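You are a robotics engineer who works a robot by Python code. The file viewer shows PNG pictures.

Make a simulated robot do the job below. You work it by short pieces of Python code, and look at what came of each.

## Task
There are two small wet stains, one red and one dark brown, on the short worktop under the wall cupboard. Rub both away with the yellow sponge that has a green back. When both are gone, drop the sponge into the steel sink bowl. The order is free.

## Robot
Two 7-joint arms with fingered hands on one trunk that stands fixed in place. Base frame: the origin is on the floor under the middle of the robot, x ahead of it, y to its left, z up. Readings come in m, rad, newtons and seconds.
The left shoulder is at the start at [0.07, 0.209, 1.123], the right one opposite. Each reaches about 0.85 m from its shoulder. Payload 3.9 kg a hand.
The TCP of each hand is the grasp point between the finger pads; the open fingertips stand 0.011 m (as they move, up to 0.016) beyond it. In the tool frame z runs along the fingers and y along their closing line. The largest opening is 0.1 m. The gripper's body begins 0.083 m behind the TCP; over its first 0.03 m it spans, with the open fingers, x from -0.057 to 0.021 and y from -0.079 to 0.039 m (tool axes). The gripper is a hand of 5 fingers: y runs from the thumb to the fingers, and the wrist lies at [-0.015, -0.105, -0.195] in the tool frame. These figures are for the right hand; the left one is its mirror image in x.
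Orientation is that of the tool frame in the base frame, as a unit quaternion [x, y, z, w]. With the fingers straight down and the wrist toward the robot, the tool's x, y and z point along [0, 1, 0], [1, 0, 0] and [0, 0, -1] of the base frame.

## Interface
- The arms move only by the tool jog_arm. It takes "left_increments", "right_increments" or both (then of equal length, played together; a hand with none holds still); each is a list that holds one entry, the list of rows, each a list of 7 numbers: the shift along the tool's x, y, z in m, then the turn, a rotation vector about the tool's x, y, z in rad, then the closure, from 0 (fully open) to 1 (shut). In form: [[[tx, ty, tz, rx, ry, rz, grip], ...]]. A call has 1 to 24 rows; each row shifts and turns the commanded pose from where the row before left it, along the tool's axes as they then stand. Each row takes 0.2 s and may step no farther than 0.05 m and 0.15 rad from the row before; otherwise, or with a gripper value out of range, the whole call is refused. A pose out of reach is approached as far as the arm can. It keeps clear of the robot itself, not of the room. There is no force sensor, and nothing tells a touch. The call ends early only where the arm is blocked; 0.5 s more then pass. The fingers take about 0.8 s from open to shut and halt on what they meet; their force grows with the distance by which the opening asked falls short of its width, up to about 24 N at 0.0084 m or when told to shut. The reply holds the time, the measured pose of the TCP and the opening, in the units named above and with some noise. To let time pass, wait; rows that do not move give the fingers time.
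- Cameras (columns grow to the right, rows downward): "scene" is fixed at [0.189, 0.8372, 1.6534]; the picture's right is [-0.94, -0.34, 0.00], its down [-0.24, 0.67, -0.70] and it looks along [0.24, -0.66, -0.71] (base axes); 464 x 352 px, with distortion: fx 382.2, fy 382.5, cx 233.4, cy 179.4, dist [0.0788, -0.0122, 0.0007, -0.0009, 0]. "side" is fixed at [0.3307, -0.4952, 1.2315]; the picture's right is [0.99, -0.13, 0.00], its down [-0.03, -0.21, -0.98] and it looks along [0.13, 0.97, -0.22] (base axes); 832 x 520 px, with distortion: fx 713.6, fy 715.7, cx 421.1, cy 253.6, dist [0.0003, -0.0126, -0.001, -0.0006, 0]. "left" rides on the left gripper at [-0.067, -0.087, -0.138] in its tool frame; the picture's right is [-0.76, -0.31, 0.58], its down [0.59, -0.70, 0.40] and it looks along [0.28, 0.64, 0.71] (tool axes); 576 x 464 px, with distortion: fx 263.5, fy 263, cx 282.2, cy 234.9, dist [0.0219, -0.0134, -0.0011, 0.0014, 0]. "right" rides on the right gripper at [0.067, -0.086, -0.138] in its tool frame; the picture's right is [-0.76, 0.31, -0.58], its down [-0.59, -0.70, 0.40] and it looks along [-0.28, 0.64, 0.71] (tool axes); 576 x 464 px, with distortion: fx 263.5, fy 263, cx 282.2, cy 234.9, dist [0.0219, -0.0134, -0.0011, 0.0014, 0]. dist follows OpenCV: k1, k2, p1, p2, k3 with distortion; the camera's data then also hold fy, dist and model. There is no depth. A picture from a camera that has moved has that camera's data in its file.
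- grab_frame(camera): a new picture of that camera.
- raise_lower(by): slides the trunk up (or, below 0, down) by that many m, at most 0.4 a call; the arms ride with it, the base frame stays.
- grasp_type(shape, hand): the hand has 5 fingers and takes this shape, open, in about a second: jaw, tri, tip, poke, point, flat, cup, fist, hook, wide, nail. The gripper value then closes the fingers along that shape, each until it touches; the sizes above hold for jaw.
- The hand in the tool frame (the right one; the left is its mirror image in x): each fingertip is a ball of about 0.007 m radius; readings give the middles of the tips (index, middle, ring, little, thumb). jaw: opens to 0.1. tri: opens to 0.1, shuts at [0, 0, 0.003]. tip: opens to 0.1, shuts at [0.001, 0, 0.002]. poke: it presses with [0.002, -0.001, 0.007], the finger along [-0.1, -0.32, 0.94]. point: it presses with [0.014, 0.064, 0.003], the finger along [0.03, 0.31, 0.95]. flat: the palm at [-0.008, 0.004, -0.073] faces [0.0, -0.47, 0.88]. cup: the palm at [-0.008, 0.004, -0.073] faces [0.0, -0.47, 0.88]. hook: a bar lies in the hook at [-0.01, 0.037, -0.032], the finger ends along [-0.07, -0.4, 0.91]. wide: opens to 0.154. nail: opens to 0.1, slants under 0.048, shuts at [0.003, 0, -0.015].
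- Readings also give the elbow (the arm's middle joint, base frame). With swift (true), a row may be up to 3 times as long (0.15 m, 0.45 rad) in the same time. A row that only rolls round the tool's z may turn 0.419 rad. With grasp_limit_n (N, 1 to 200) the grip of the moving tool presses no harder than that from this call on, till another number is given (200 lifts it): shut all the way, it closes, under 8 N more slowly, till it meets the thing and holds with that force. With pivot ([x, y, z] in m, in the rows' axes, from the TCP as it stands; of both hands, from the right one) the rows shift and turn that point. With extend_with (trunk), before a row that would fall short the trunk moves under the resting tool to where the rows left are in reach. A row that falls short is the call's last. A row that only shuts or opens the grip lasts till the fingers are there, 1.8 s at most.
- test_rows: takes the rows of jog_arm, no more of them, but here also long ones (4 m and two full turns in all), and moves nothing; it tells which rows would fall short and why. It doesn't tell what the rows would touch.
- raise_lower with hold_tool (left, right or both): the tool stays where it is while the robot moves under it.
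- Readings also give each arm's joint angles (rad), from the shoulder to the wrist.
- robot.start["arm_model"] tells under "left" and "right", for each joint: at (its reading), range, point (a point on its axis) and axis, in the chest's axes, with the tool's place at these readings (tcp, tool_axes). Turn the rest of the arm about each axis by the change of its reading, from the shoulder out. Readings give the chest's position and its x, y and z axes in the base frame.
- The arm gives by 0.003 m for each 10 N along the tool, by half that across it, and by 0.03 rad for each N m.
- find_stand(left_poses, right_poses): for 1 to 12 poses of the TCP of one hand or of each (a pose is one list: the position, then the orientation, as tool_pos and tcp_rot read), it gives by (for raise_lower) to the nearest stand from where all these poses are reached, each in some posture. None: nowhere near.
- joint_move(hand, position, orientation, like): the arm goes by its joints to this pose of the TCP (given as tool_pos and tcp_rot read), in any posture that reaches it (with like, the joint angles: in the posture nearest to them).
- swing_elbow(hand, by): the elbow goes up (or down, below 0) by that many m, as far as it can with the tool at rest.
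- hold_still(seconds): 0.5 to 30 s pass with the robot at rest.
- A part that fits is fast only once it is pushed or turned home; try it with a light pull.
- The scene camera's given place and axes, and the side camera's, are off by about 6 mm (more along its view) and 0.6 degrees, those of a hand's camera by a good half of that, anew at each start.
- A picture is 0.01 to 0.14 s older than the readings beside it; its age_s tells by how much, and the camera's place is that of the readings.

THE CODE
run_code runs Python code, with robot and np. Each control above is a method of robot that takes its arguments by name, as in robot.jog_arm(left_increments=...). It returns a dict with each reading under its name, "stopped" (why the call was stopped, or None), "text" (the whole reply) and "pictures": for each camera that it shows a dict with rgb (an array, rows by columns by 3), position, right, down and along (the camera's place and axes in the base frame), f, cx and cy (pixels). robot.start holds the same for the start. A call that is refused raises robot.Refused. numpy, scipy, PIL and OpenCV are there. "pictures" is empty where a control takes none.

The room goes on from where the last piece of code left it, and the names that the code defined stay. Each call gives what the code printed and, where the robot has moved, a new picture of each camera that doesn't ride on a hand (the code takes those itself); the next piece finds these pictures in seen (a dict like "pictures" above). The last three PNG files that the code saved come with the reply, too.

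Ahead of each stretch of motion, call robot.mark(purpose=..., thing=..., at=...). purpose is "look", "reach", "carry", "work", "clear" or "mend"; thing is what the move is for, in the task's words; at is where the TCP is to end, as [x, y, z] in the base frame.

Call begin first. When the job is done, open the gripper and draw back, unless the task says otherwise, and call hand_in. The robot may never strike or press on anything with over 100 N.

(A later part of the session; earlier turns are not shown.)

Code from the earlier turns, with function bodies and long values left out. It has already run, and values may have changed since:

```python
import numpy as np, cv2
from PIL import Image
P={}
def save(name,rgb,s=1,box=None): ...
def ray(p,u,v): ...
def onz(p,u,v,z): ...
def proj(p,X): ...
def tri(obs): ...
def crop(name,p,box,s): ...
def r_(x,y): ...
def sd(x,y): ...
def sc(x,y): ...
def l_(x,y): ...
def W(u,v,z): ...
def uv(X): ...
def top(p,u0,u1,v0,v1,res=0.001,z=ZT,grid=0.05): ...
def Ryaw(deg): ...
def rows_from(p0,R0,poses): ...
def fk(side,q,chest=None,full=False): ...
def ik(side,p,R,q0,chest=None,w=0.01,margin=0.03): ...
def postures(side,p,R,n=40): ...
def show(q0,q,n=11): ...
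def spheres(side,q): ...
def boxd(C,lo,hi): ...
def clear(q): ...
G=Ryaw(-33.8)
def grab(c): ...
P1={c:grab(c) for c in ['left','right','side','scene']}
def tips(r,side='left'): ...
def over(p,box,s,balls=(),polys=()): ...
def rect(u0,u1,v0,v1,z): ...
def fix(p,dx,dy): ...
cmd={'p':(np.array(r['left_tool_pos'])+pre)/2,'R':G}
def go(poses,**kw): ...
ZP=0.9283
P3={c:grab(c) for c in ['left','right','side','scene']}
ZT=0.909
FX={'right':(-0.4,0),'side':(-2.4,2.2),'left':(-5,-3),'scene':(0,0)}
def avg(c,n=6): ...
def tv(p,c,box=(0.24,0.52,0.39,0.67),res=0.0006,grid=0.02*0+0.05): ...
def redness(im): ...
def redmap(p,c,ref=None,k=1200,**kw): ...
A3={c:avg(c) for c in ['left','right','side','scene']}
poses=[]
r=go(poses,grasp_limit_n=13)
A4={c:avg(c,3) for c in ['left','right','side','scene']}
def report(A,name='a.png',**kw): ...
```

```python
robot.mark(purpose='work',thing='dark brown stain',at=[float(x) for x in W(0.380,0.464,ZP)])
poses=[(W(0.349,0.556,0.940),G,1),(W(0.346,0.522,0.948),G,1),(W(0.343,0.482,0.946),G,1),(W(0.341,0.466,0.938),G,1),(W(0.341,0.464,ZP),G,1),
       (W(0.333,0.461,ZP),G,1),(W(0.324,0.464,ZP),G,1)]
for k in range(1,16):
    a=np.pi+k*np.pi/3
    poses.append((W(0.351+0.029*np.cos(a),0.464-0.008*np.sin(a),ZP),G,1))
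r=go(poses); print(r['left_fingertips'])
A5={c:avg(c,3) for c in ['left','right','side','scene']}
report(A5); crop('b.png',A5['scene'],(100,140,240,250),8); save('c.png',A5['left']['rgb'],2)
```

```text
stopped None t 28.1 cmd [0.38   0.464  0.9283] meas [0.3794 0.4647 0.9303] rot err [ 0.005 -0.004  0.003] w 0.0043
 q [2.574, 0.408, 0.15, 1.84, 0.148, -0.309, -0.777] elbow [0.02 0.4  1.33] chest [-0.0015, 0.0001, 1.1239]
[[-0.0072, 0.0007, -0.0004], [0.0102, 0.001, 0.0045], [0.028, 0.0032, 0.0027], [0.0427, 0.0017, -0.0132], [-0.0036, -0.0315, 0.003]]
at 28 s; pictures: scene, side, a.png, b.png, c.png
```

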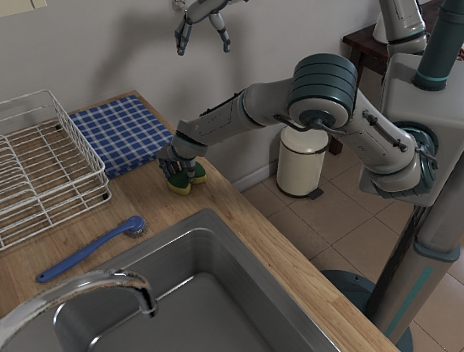

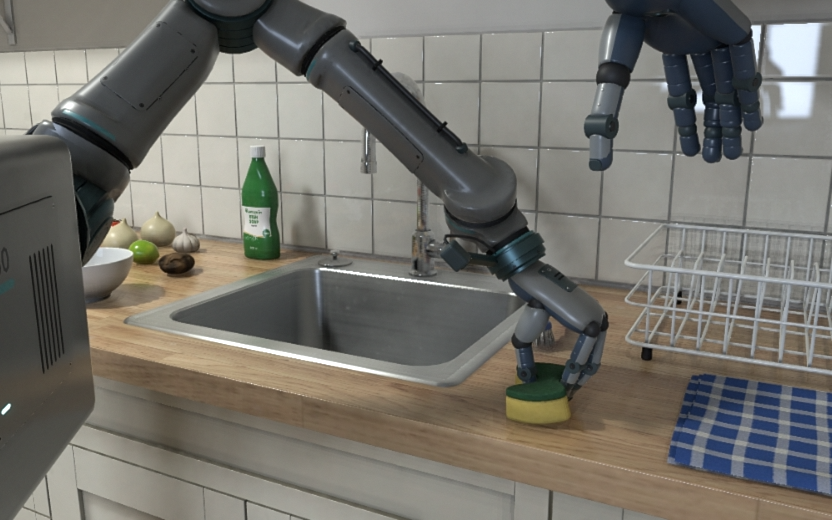

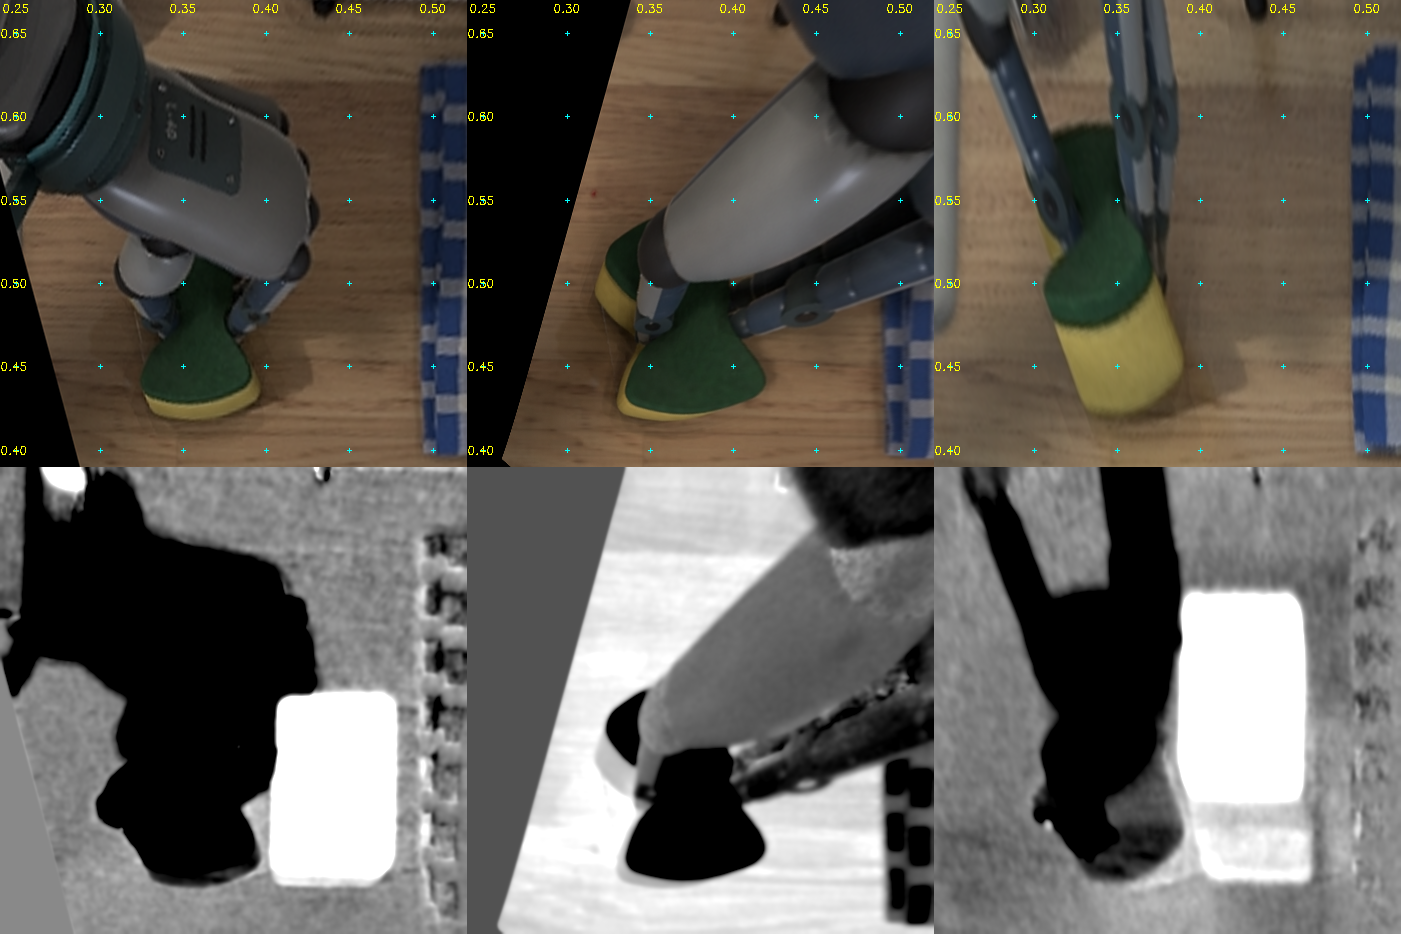

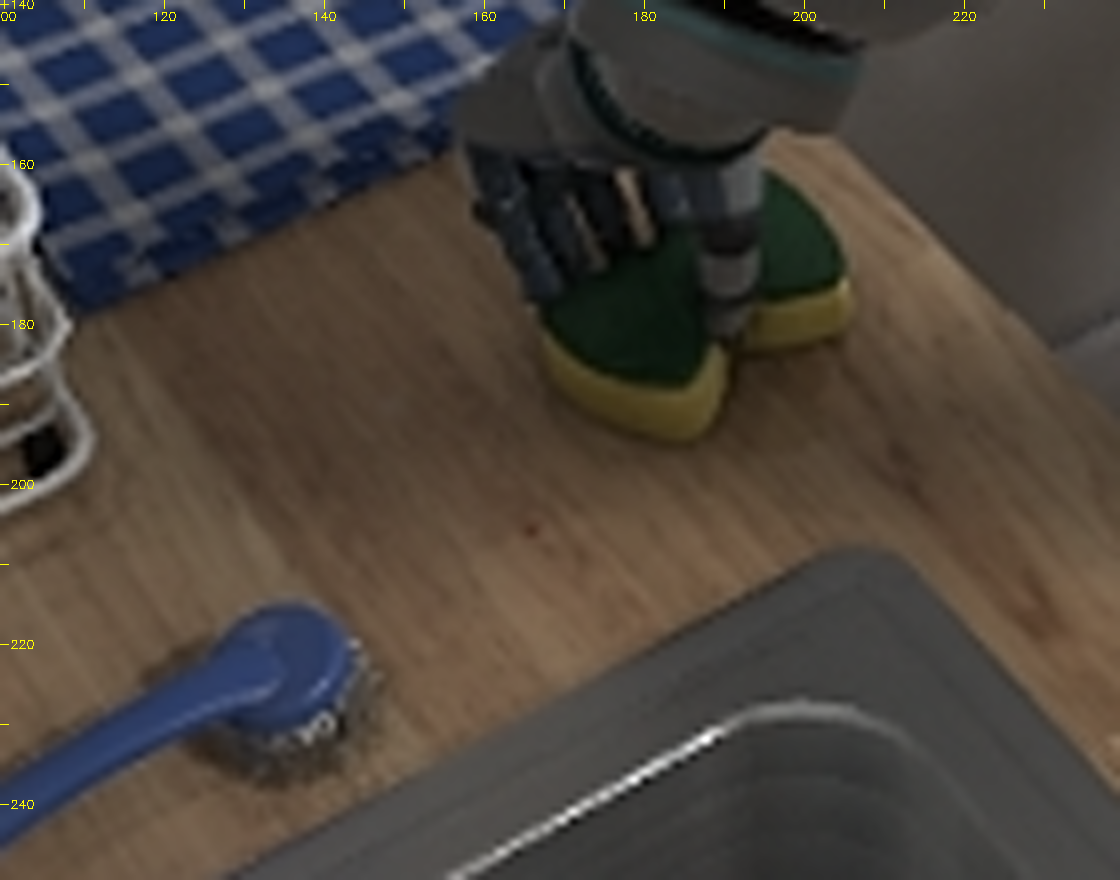

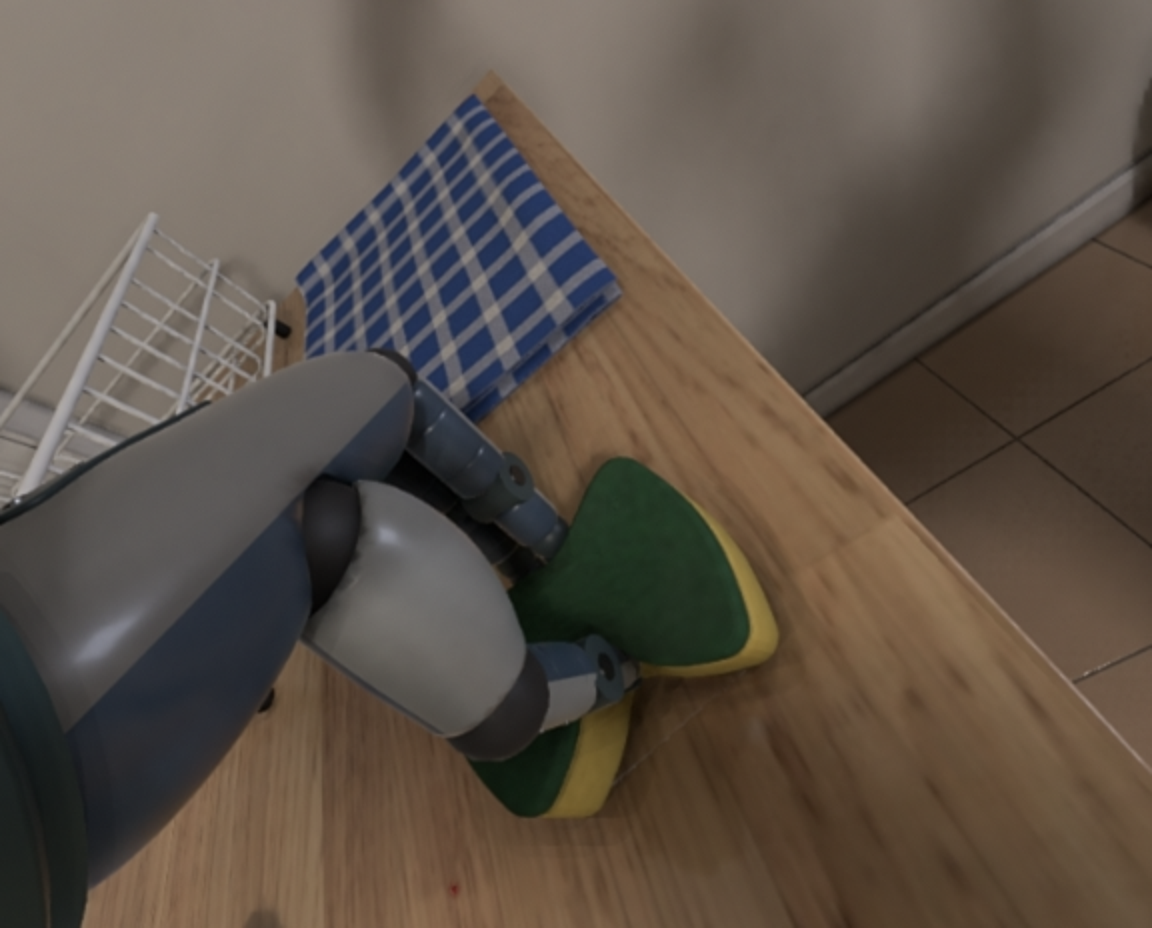

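```python
print(uv(onz(fix(A5['left'],*FX['left']),454/2-.5,888/2-.5,ZT)),uv(onz(A5['scene'],165.9,205.6,ZT)))
def enh(rgb,g=1.5): return np.clip(rgb.astype(float)*g,0,255)
crop('a.png',enh(A5['left']['rgb']),(170,300,470,464),4)
bx=(0.24,0.52,0.39,0.67)
ims=[enh(tv(p,'scene',grid=0.05)).astype(np.uint8) for p in (P1['scene'],A5['scene'])]+[redmap(A5['scene'],'scene',P1['scene'])]
Image.fromarray(np.hstack(ims)).save('b.png')
crop('c.png',enh(A5['side']['rgb'],1.2),(440,330,680,460),5)
```

```text
[0.3163 0.5541 0.909 ] [0.3098 0.5591 0.909 ]
at 28 s; pictures: a.png, b.png, c.png
```

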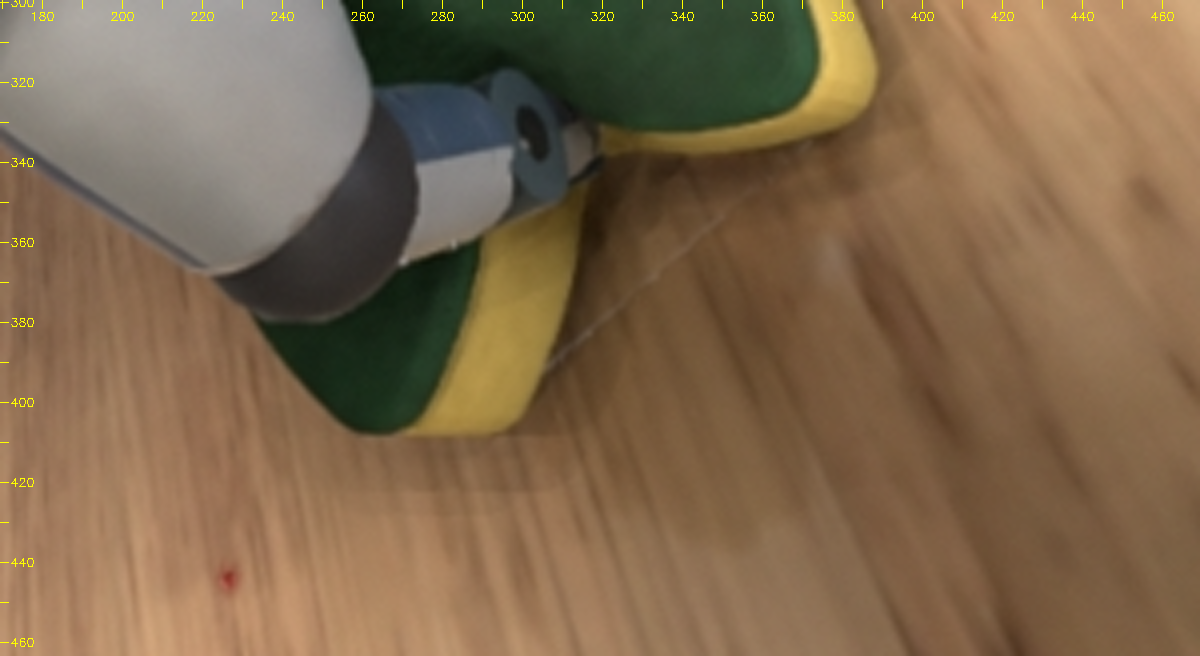

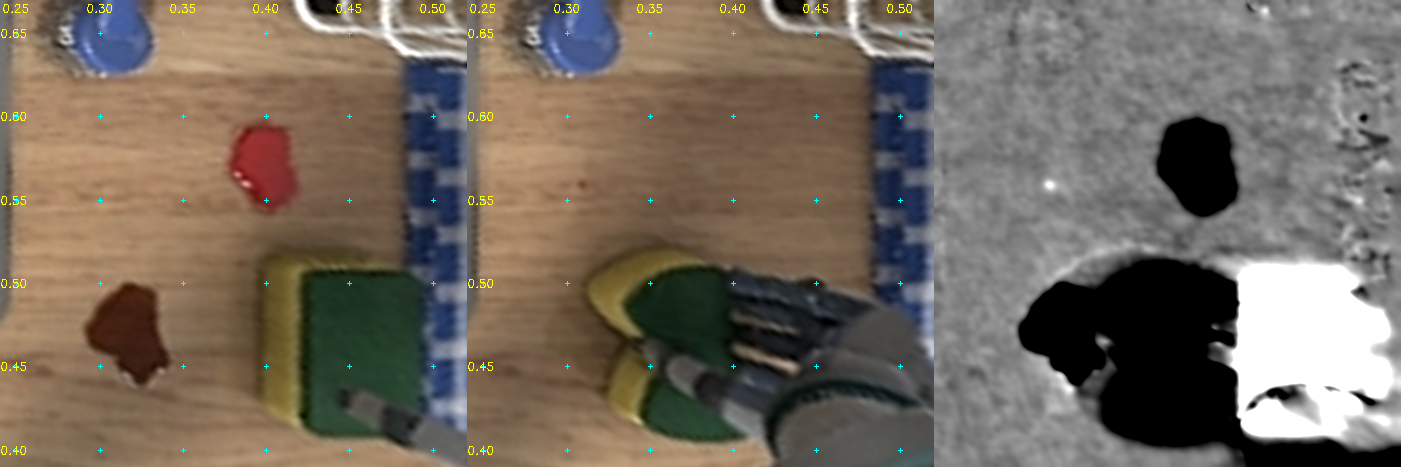

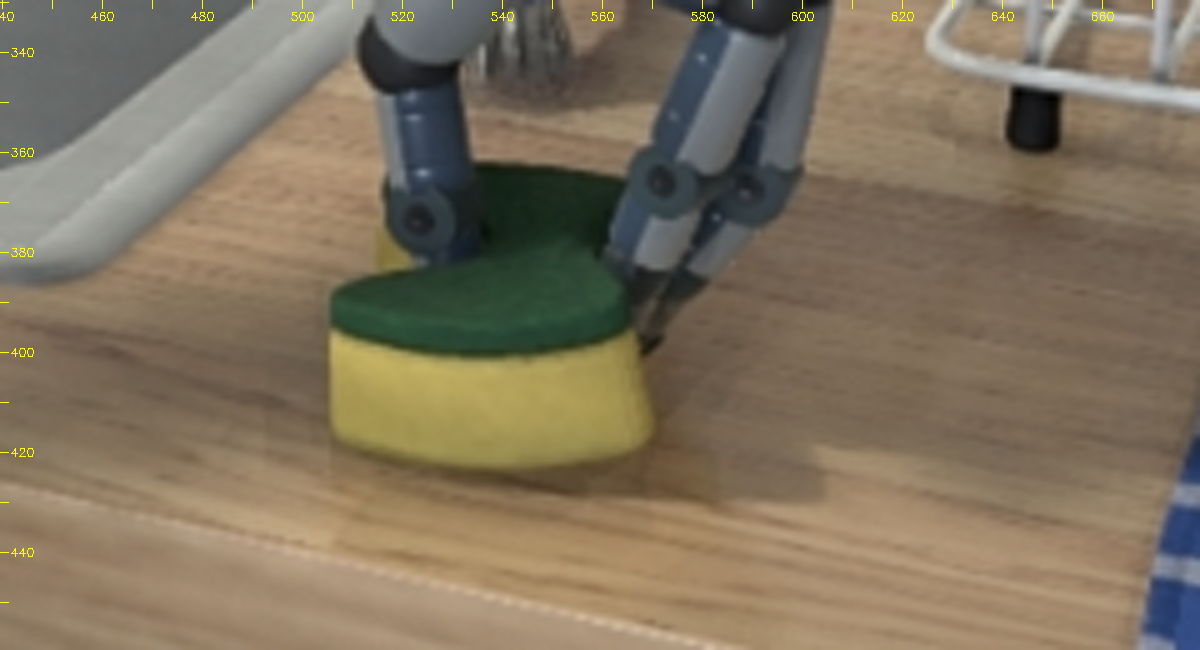

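```python
robot.mark(purpose='work',thing='last speck of the red stain, and the dark brown stain',at=[float(x) for x in W(0.340,0.458,ZP)])
pv=[(0.366,0.463),(0.347,0.470),(0.338,0.492),(0.337,0.522),(0.336,0.538),(0.334,0.525),(0.334,0.497),(0.336,0.484),(0.338,0.497),(0.338,0.525),(0.336,0.538),(0.335,0.523),(0.336,0.495),(0.339,0.469),(0.340,0.458)]
r=go([(W(u,v,ZP),G,1) for u,v in pv]); print(r['left_fingertips'])
A6={c:avg(c,3) for c in ['left','right','side','scene']}
ims=[enh(tv(p,'scene',grid=0.05)).astype(np.uint8) for p in (P1['scene'],A6['scene'])]+[redmap(A6['scene'],'scene',P1['scene'])]
Image.fromarray(np.hstack(ims)).save('b.png')
save('c.png',enh(A6['left']['rgb'],1.3),2); report(A6)
```

```text
stopped None t 31.5 cmd [0.34   0.458  0.9283] meas [0.3406 0.4602 0.9288] rot err [-0.001  0.002  0.004] w 0.0043
 q [2.686, 0.464, 0.073, 1.986, 0.154, -0.258, -0.864] elbow [-0.01  0.4   1.34] chest [-0.0006, 0.001, 1.1236]
[[-0.0074, 0.0007, -0.0002], [0.0102, 0.001, 0.0045], [0.028, 0.0032, 0.0027], [0.0427, 0.0017, -0.0132], [-0.0027, -0.0319, 0.0032]]
at 32 s; pictures: scene, side, b.png, c.png, a.png
```

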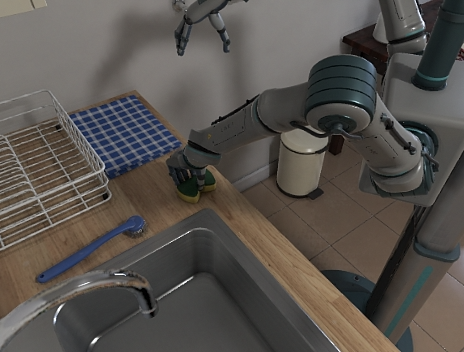

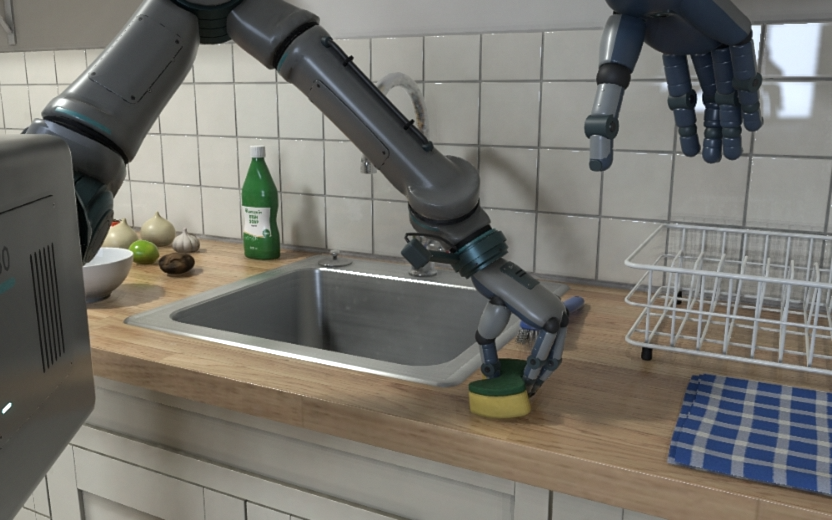

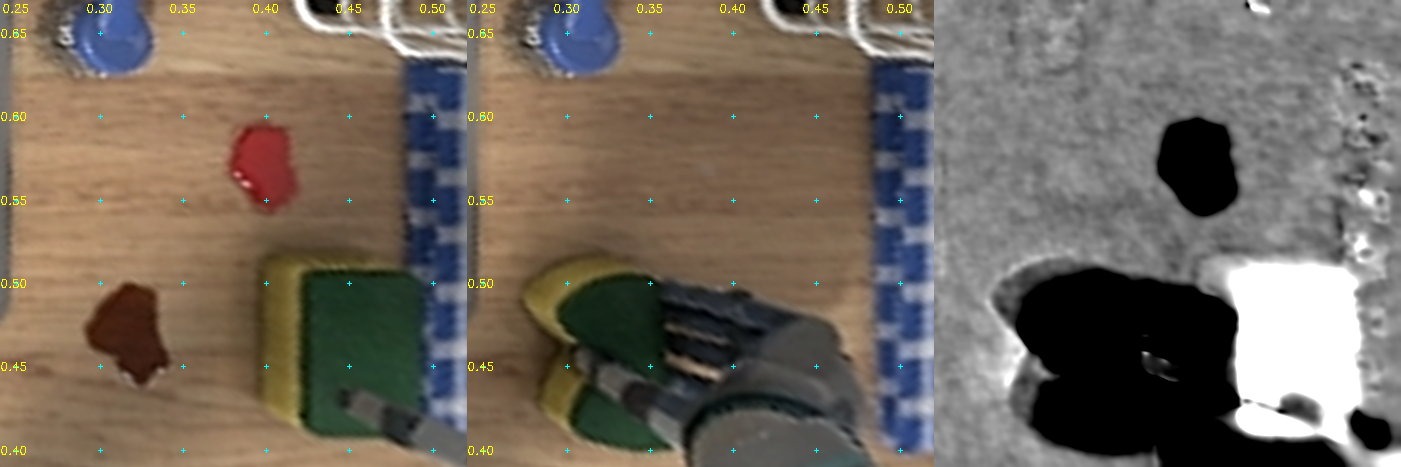

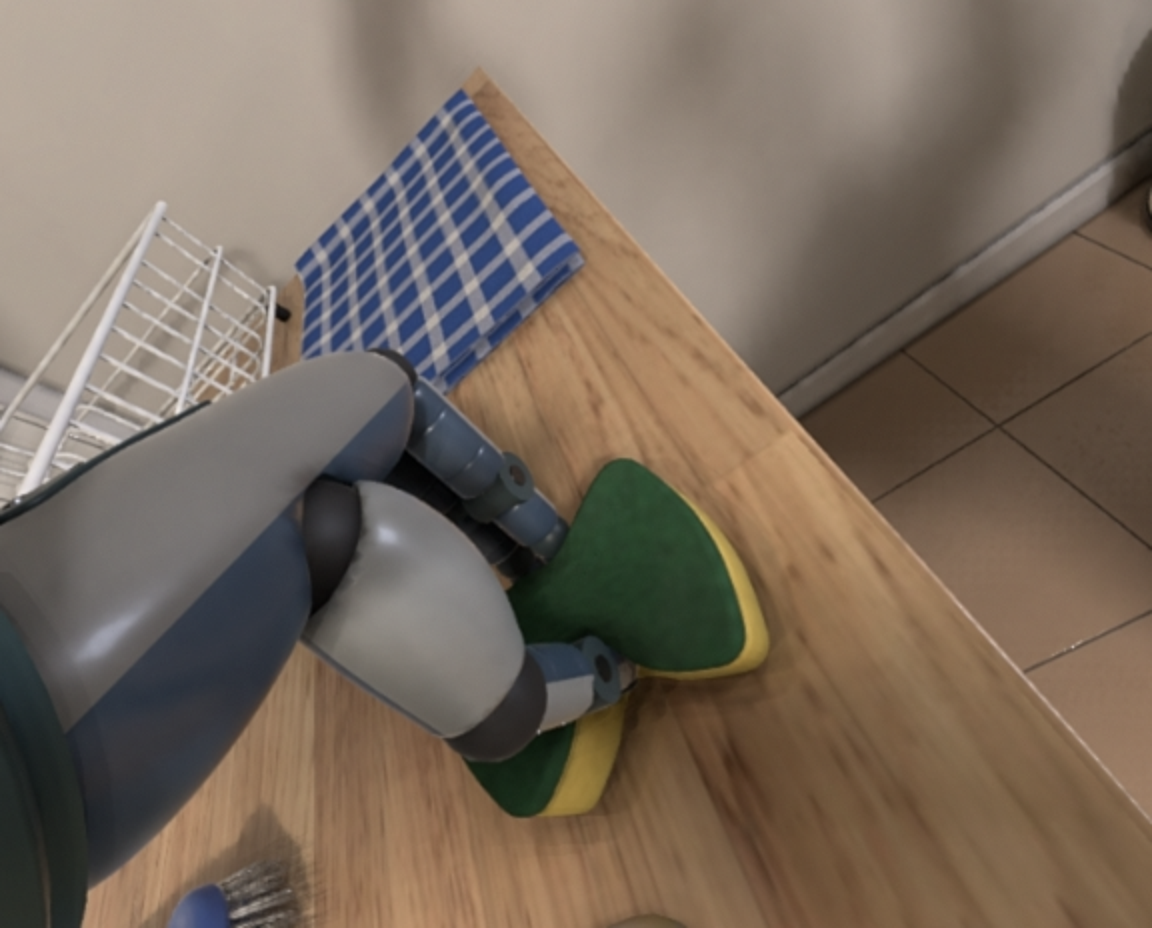

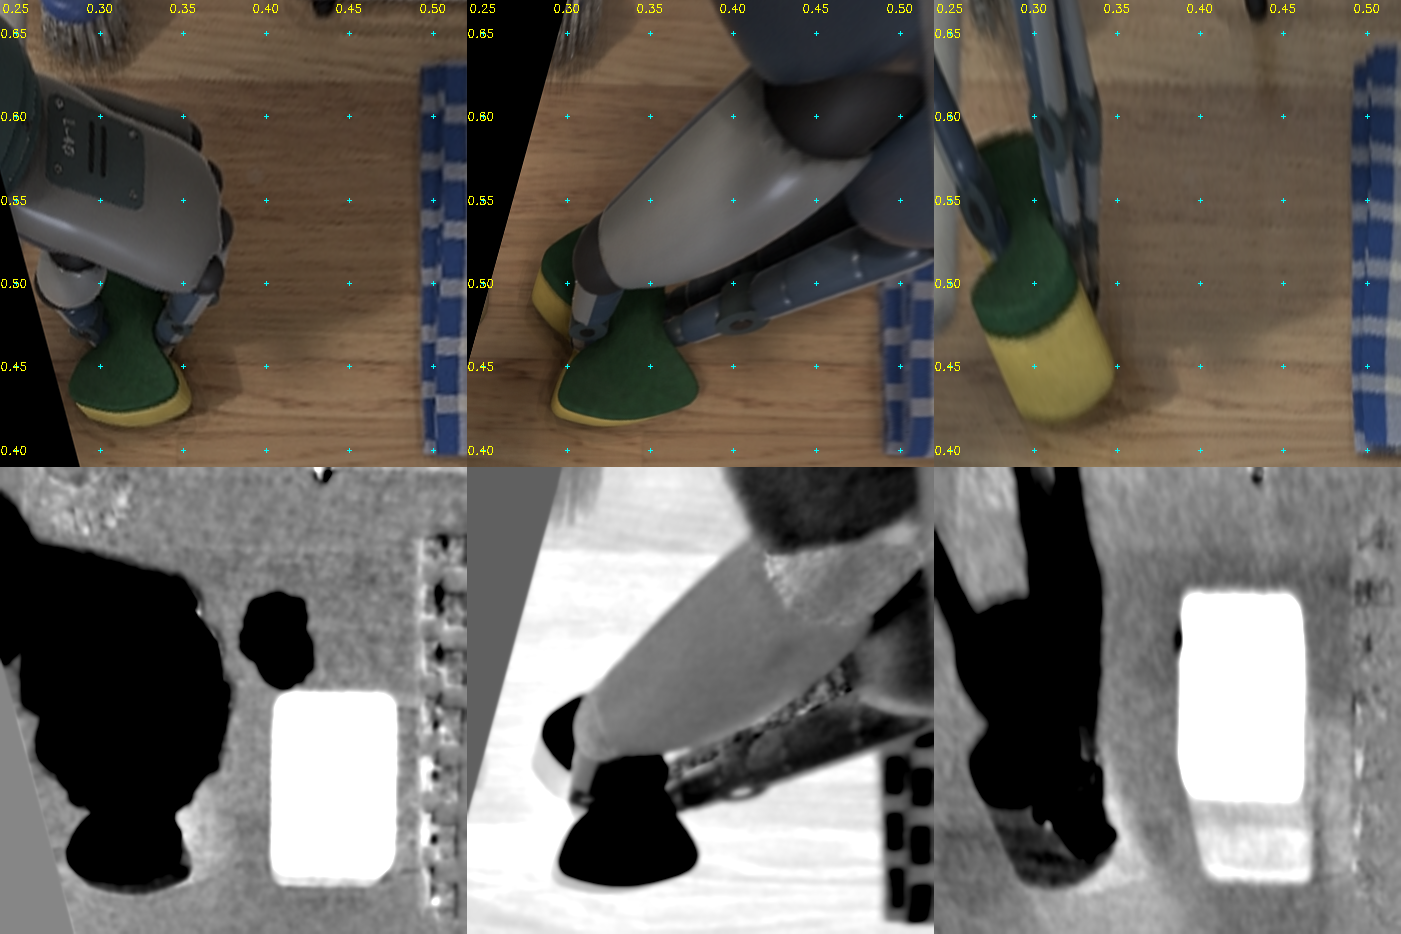

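```python
X,e=tri([(fix(P['left'],*FX['left']),663/2-.5,654/2-.5),(fix(P['left'],*FX['left']),663/2-.5,654/2-.5)]) if False else (None,None)
# bowl floor corner seen in left (start) and scene pictures
X,e=tri([(fix(P['left'],*FX['left']),972/2,590/2),(P['scene'],600/3,820/3)]); print('bowl floor corner',uv(X),e)
way=[(0.339,0.461,0.940,-33.8),(0.328,0.470,0.962,-32),(0.298,0.490,0.980,-28),(0.260,0.515,0.988,-23),(0.220,0.542,0.988,-18),(0.181,0.569,0.982,-13),(0.147,0.593,0.968,-9),(0.122,0.611,0.946,-6),(0.109,0.620,0.922,-5),(0.105,0.623,0.908,-5)]
carry=[(W(u,v,z),Ryaw(y),1) for u,v,z,y in way]
t=robot.test_rows(left_increments=[rows_from(cmd['p'],cmd['R'],carry)]); print(t['text'])
qq=np.array(r['left_joint angles'])
for p,Rr,g in carry:
    qq,e=ik('left',p,Rr,qq,w=0.002); print(qq.round(2),round(e,4),uv(fk('left',qq,full=True)[2][3]).round(2),np.round(clear(qq),3))
```

```text
bowl floor corner [0.1974 0.531  0.6991] [array([-2.7, -6.6]), array([3.9, 1.2])]
every row is in reach
left fingertips at the last pose, as now bent (base frame): [[0.433, 0.455, 0.908], [0.434, 0.472, 0.903], [0.438, 0.489, 0.906], [0.438, 0.504, 0.921], [0.4, 0.461, 0.905]]
[ 2.72  0.45  0.06  1.99  0.16 -0.29 -0.85] 0.0 [-0.01  0.39  1.35] [0.197 0.275 0.139 0.197 0.024]
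[ 2.8   0.44  0.01  2.    0.18 -0.34 -0.81] 0.0 [-0.03  0.38  1.36] [0.196 0.273 0.13  0.19  0.046]
[ 2.91  0.45 -0.09  2.04  0.19 -0.38 -0.78] 0.0 [-0.05  0.37  1.37] [0.217 0.254 0.117 0.179 0.064]
[ 2.94  0.18 -0.32  2.08  0.96 -0.53 -1.33] 0.0 [-0.02  0.31  1.39] [0.254 0.223 0.118 0.172 0.072]
[ 2.94  0.12 -0.47  2.1   1.13 -0.62 -1.44] 0.0 [-0.01  0.3   1.4 ] [0.274 0.187 0.139 0.174 0.072]
[ 2.94  0.15 -0.59  2.11  1.16 -0.63 -1.49] 0.0 [-0.02  0.31  1.39] [0.297 0.153 0.167 0.187 0.066]
[ 2.93  0.22 -0.67  2.09  1.17 -0.61 -1.55] 0.0 [-0.03  0.32  1.39] [0.322 0.124 0.192 0.206 0.052]
[ 2.92  0.31 -0.72  2.07  1.18 -0.56 -1.64] 0.0 [-0.05  0.35  1.38] [0.341 0.106 0.215 0.226 0.03 ]
[ 2.9   0.4  -0.73  2.06  1.2  -0.51 -1.74] 0.0 [-0.06  0.37  1.37] [0.359 0.093 0.227 0.242 0.006]
[ 2.89  0.45 -0.73  2.04  1.2  -0.48 -1.79] 0.0 [-0.07  0.38  1.36] [ 0.368  0.09   0.231  0.249 -0.008]
at 32 s; pictures: scene, side
```

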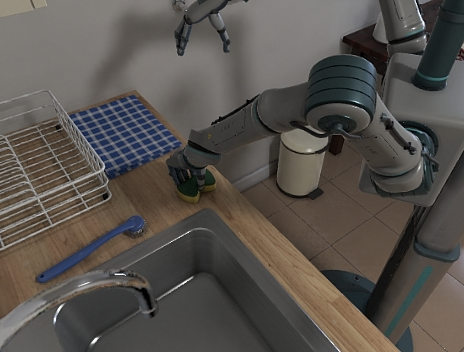

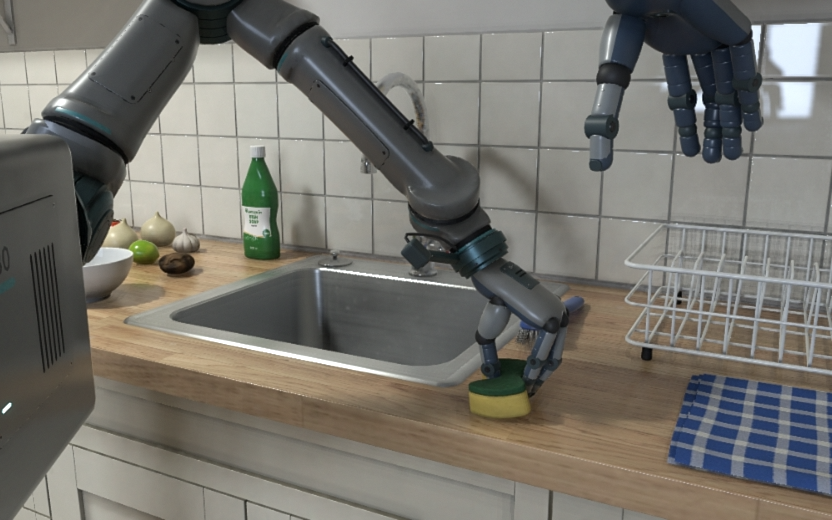

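```python
robot.mark(purpose='carry',thing='yellow sponge to the steel sink bowl',at=[float(x) for x in carry[-1][0]])
r=go(carry); print(r['left_fingertips'])
A7={c:avg(c,4) for c in ['left','right','side','scene']}
rows_=[]
for c,ref in (('right',P['right']),('side',P['side'])):
    rows_.append(np.hstack([enh(tv(ref,c),1.3).astype(np.uint8),enh(tv(A7[c],c),1.3).astype(np.uint8),redmap(A7[c],c,ref)]))
Image.fromarray(np.vstack(rows_)).save('a.png')
crop('b.png',enh(A7['right']['rgb'],1.3),(0,110,220,300),5); save('c.png',enh(A7['left']['rgb'],1.2),2)
```

```text
stopped None t 34.4 cmd [0.105 0.623 0.908] meas [0.1059 0.6226 0.9086] rot err [ 0.003  0.003 -0.001] w 0.0042
 q [2.728, 0.291, -0.775, 2.042, 1.524, -0.682, -1.873] elbow [-0.01  0.37  1.36] chest [-0.0003, 0.0007, 1.1233]
[[-0.0074, 0.0007, -0.0002], [0.0102, 0.001, 0.0045], [0.028, 0.0032, 0.0027], [0.0427, 0.0017, -0.0132], [-0.0027, -0.0319, 0.0032]]
at 34 s; pictures: scene, side, a.png, b.png, c.png
```

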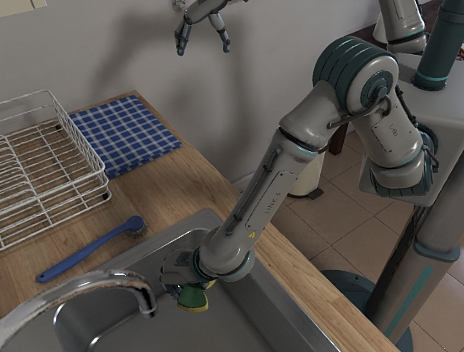

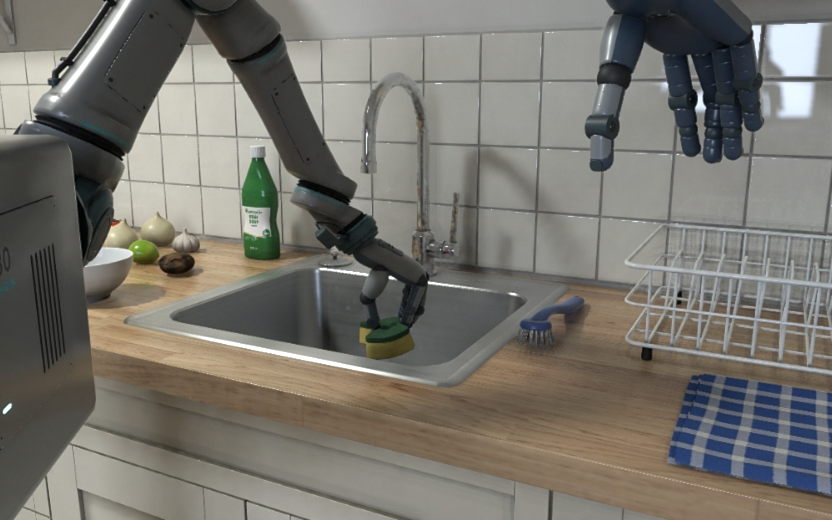

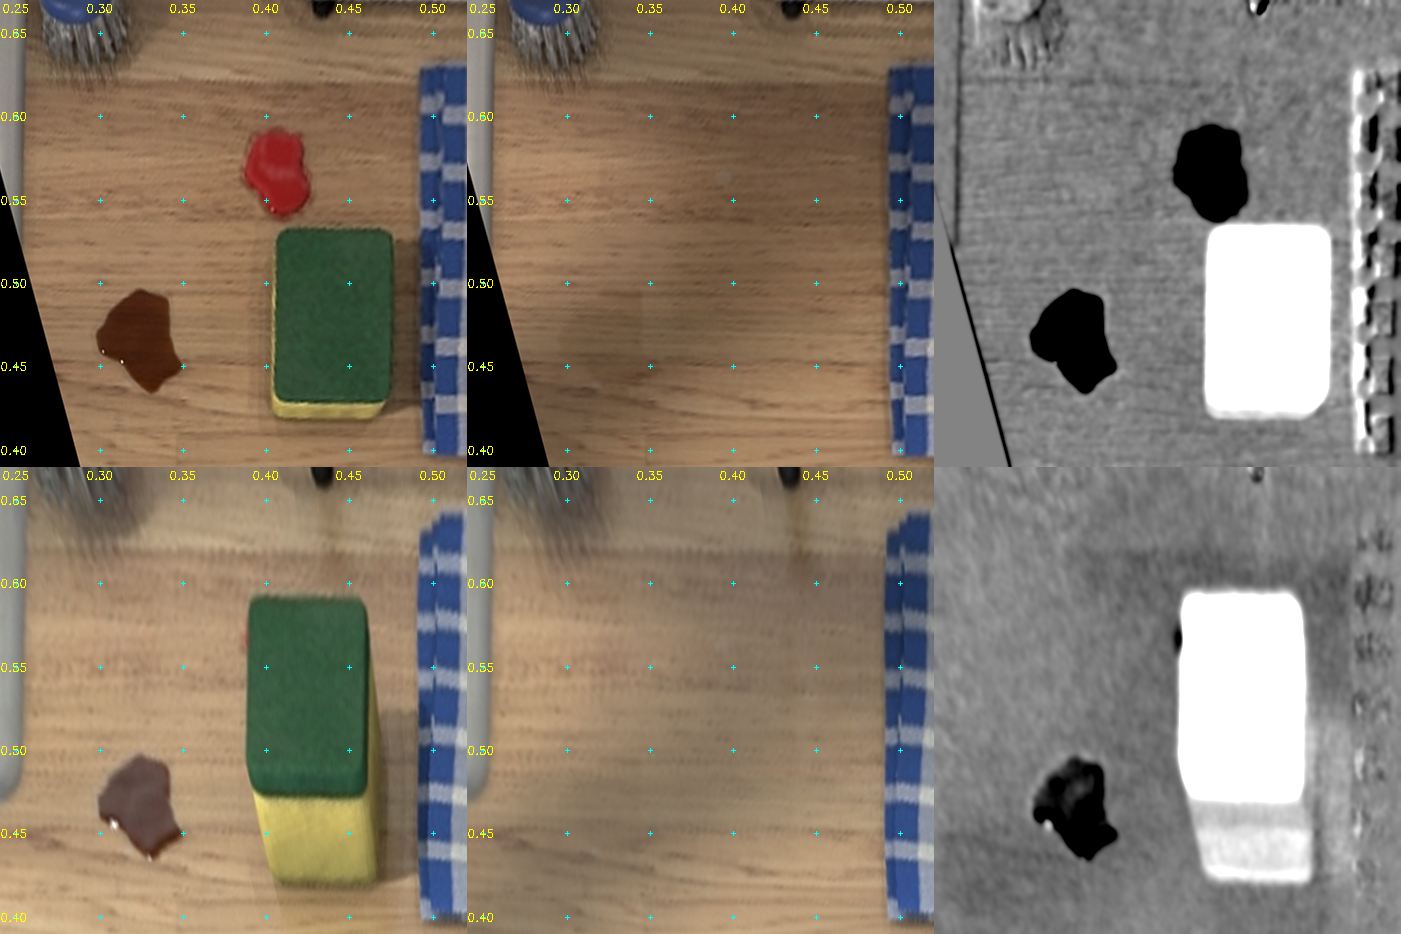

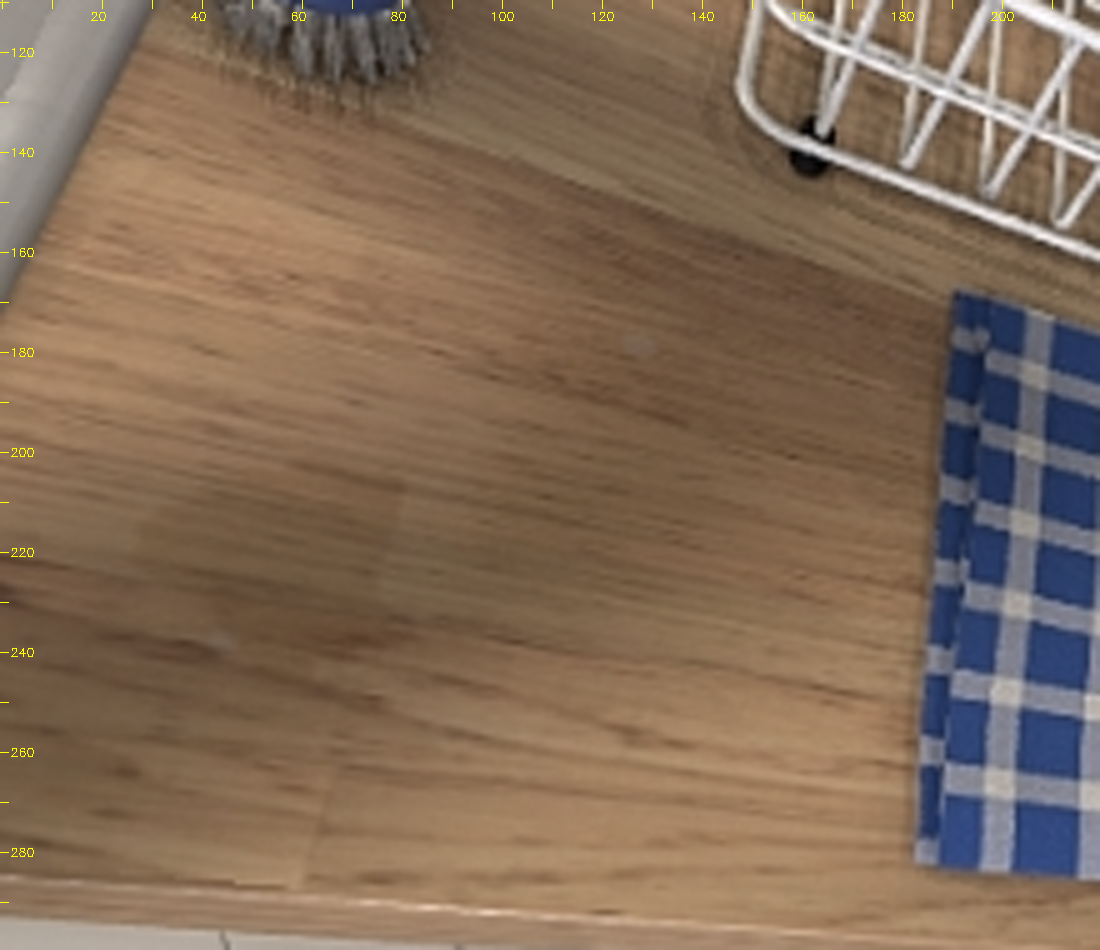

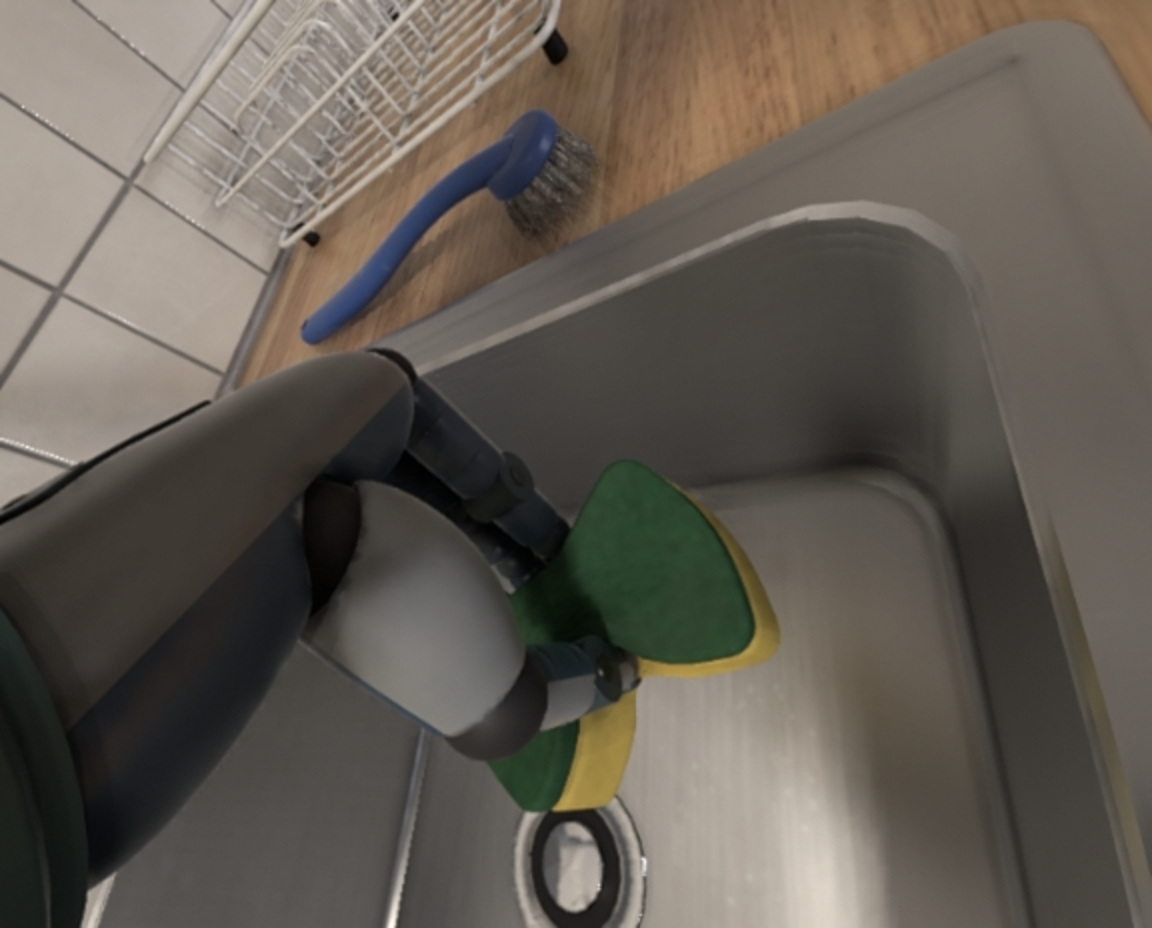

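```python
A8={c:avg(c,10) for c in ['right','side','scene']}
bx=(0.26,0.46,0.40,0.62)
def flat(p,c,k=5,ch=None):
    im=tv(p,c,box=bx,res=0.0005,grid=0).astype(np.float32)+1
    lg=np.log(im); lg=lg-cv2.GaussianBlur(lg,(0,0),45)
    lg=cv2.GaussianBlur(lg,(0,0),1.5)
    return np.clip(128+128*k*lg,0,255).astype(np.uint8)
def chroma(p,c,k=12):
    im=cv2.GaussianBlur(tv(p,c,box=bx,res=0.0005,grid=0).astype(np.float32)+1,(0,0),3)
    a=np.log(im[...,0]/im[...,2]); a-=np.median(a)
    return np.dstack([np.clip(128+128*k*a,0,255).astype(np.uint8)]*3)
Image.fromarray(np.vstack([np.hstack([flat(A8[c],c) for c in ['right','side','scene']]),np.hstack([chroma(A8[c],c,8) for c in ['right','side','scene']])])).save('a.png')
Image.fromarray(np.hstack([tv(P['right'],'right',box=bx,res=0.0005),flat(P['right'],'right',2),flat(A8['right'],'right',2)])).save('b.png')
```

```text
at 34 s; pictures: a.png, b.png
```

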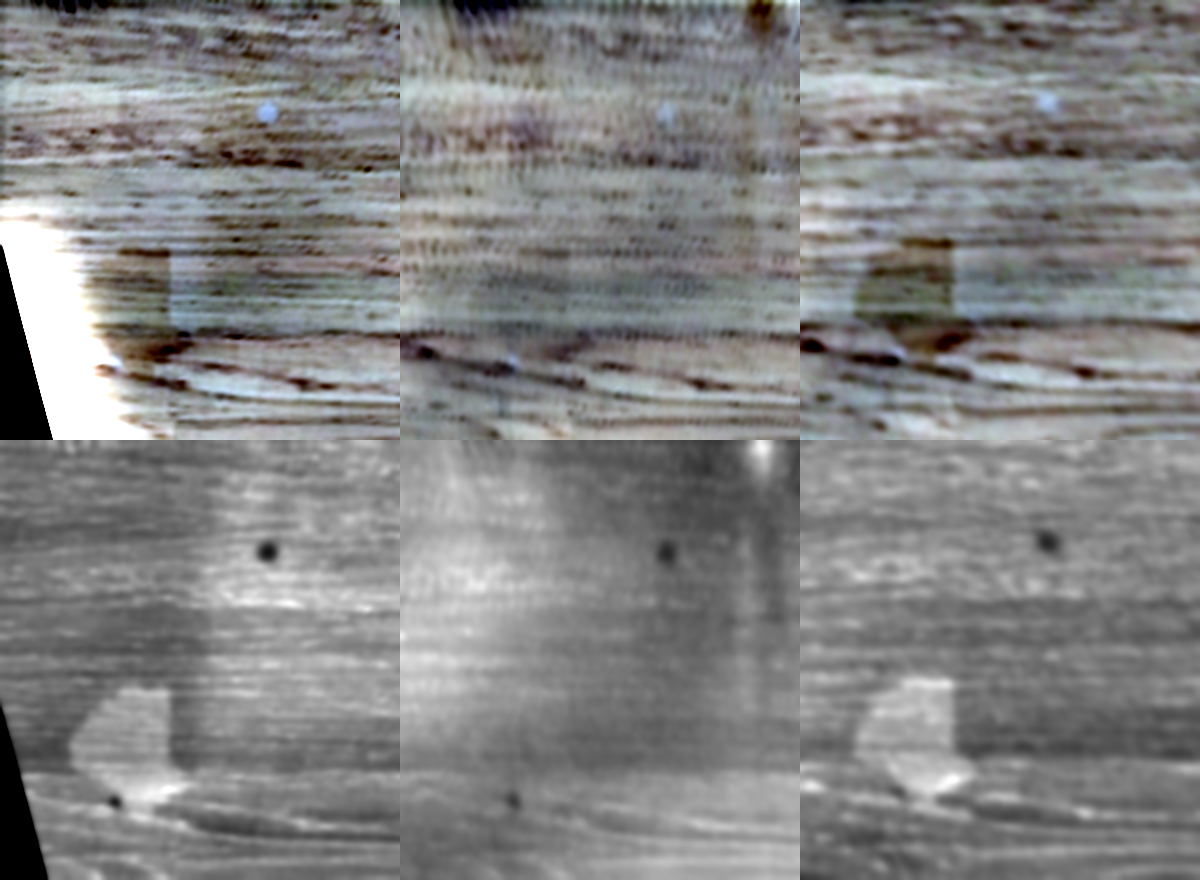

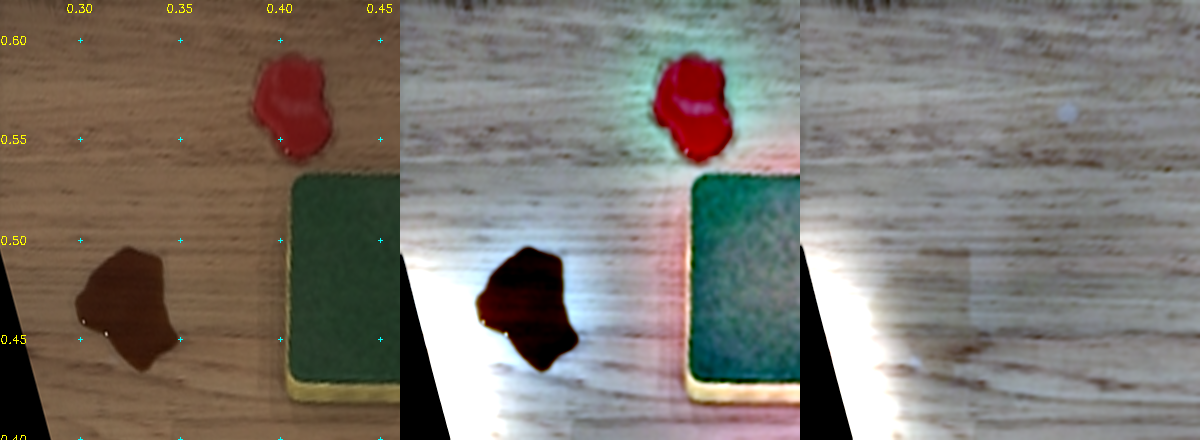

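```python
bx=(0.26,0.38,0.41,0.53)
def chroma2(p,c,k=8,ref=(0.275,0.29,0.46,0.48)):
    im=cv2.GaussianBlur(tv(p,c,box=bx,res=0.0003,grid=0).astype(np.float32)+1,(0,0),3)
    a=np.log(im[...,0]/im[...,2]); 
    i0,i1=int((ref[0]-bx[0])/0.0003),int((ref[1]-bx[0])/0.0003); j0,j1=int((bx[3]-ref[3])/0.0003),int((bx[3]-ref[2])/0.0003)
    a-=np.median(a[j0:j1,i0:i1])
    prof=[a[j0+15:j1-15,int((u-bx[0])/0.0003)-3:int((u-bx[0])/0.0003)+4].mean() for u in np.arange(0.28,0.365,0.005)]
    print(c,np.round(prof,3))
    return np.dstack([np.clip(128+128*k*a,0,255).astype(np.uint8)]*3)
print(np.arange(0.28,0.365,0.005))
Image.fromarray(np.vstack([np.hstack([chroma2(A5[c],c) for c in ['right','left','scene']]),np.hstack([chroma2(A8['right'],'right'),chroma2(A4['left'],'left'),chroma2(A8['scene'],'scene')])])).save('a.png')
```

```text
[0.28  0.285 0.29  0.295 0.3   0.305 0.31  0.315 0.32  0.325 0.33  0.335 0.34  0.345 0.35  0.355 0.36 ]
right [ 0.004  0.001 -0.002  0.061  0.1    0.094  0.096  0.104  0.109  0.01  -0.107 -0.304 -0.675 -0.663 -0.513 -0.534 -0.536]
left [-0.375  0.02   0.03   0.108  0.161  0.187  0.208  0.242  0.29   0.246  0.382  0.636  0.231 -0.42  -0.478 -0.602 -0.555]
scene [-0.023 -0.     0.073  0.089  0.102  0.103  0.114  0.135  0.187  0.322  0.492  0.352  0.136 -0.032 -0.417 -0.572 -0.632]
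right [ 0.004  0.006 -0.     0.028  0.064  0.063  0.07   0.069  0.069  0.065  0.081  0.075  0.082  0.036  0.019  0.017  0.033]
left [-0.001 -0.002 -0.003 -0.003  0.445  1.077  1.099  1.182  1.247  1.291  1.3    1.206  0.84  -0.008  0.     0.001 -0.007]
scene [-0.01  -0.007  0.045  0.044  0.04   0.038  0.035  0.036  0.039  0.041  0.046  0.035 -0.021 -0.027 -0.033 -0.037 -0.03 ]
at 34 s; pictures: a.png
```

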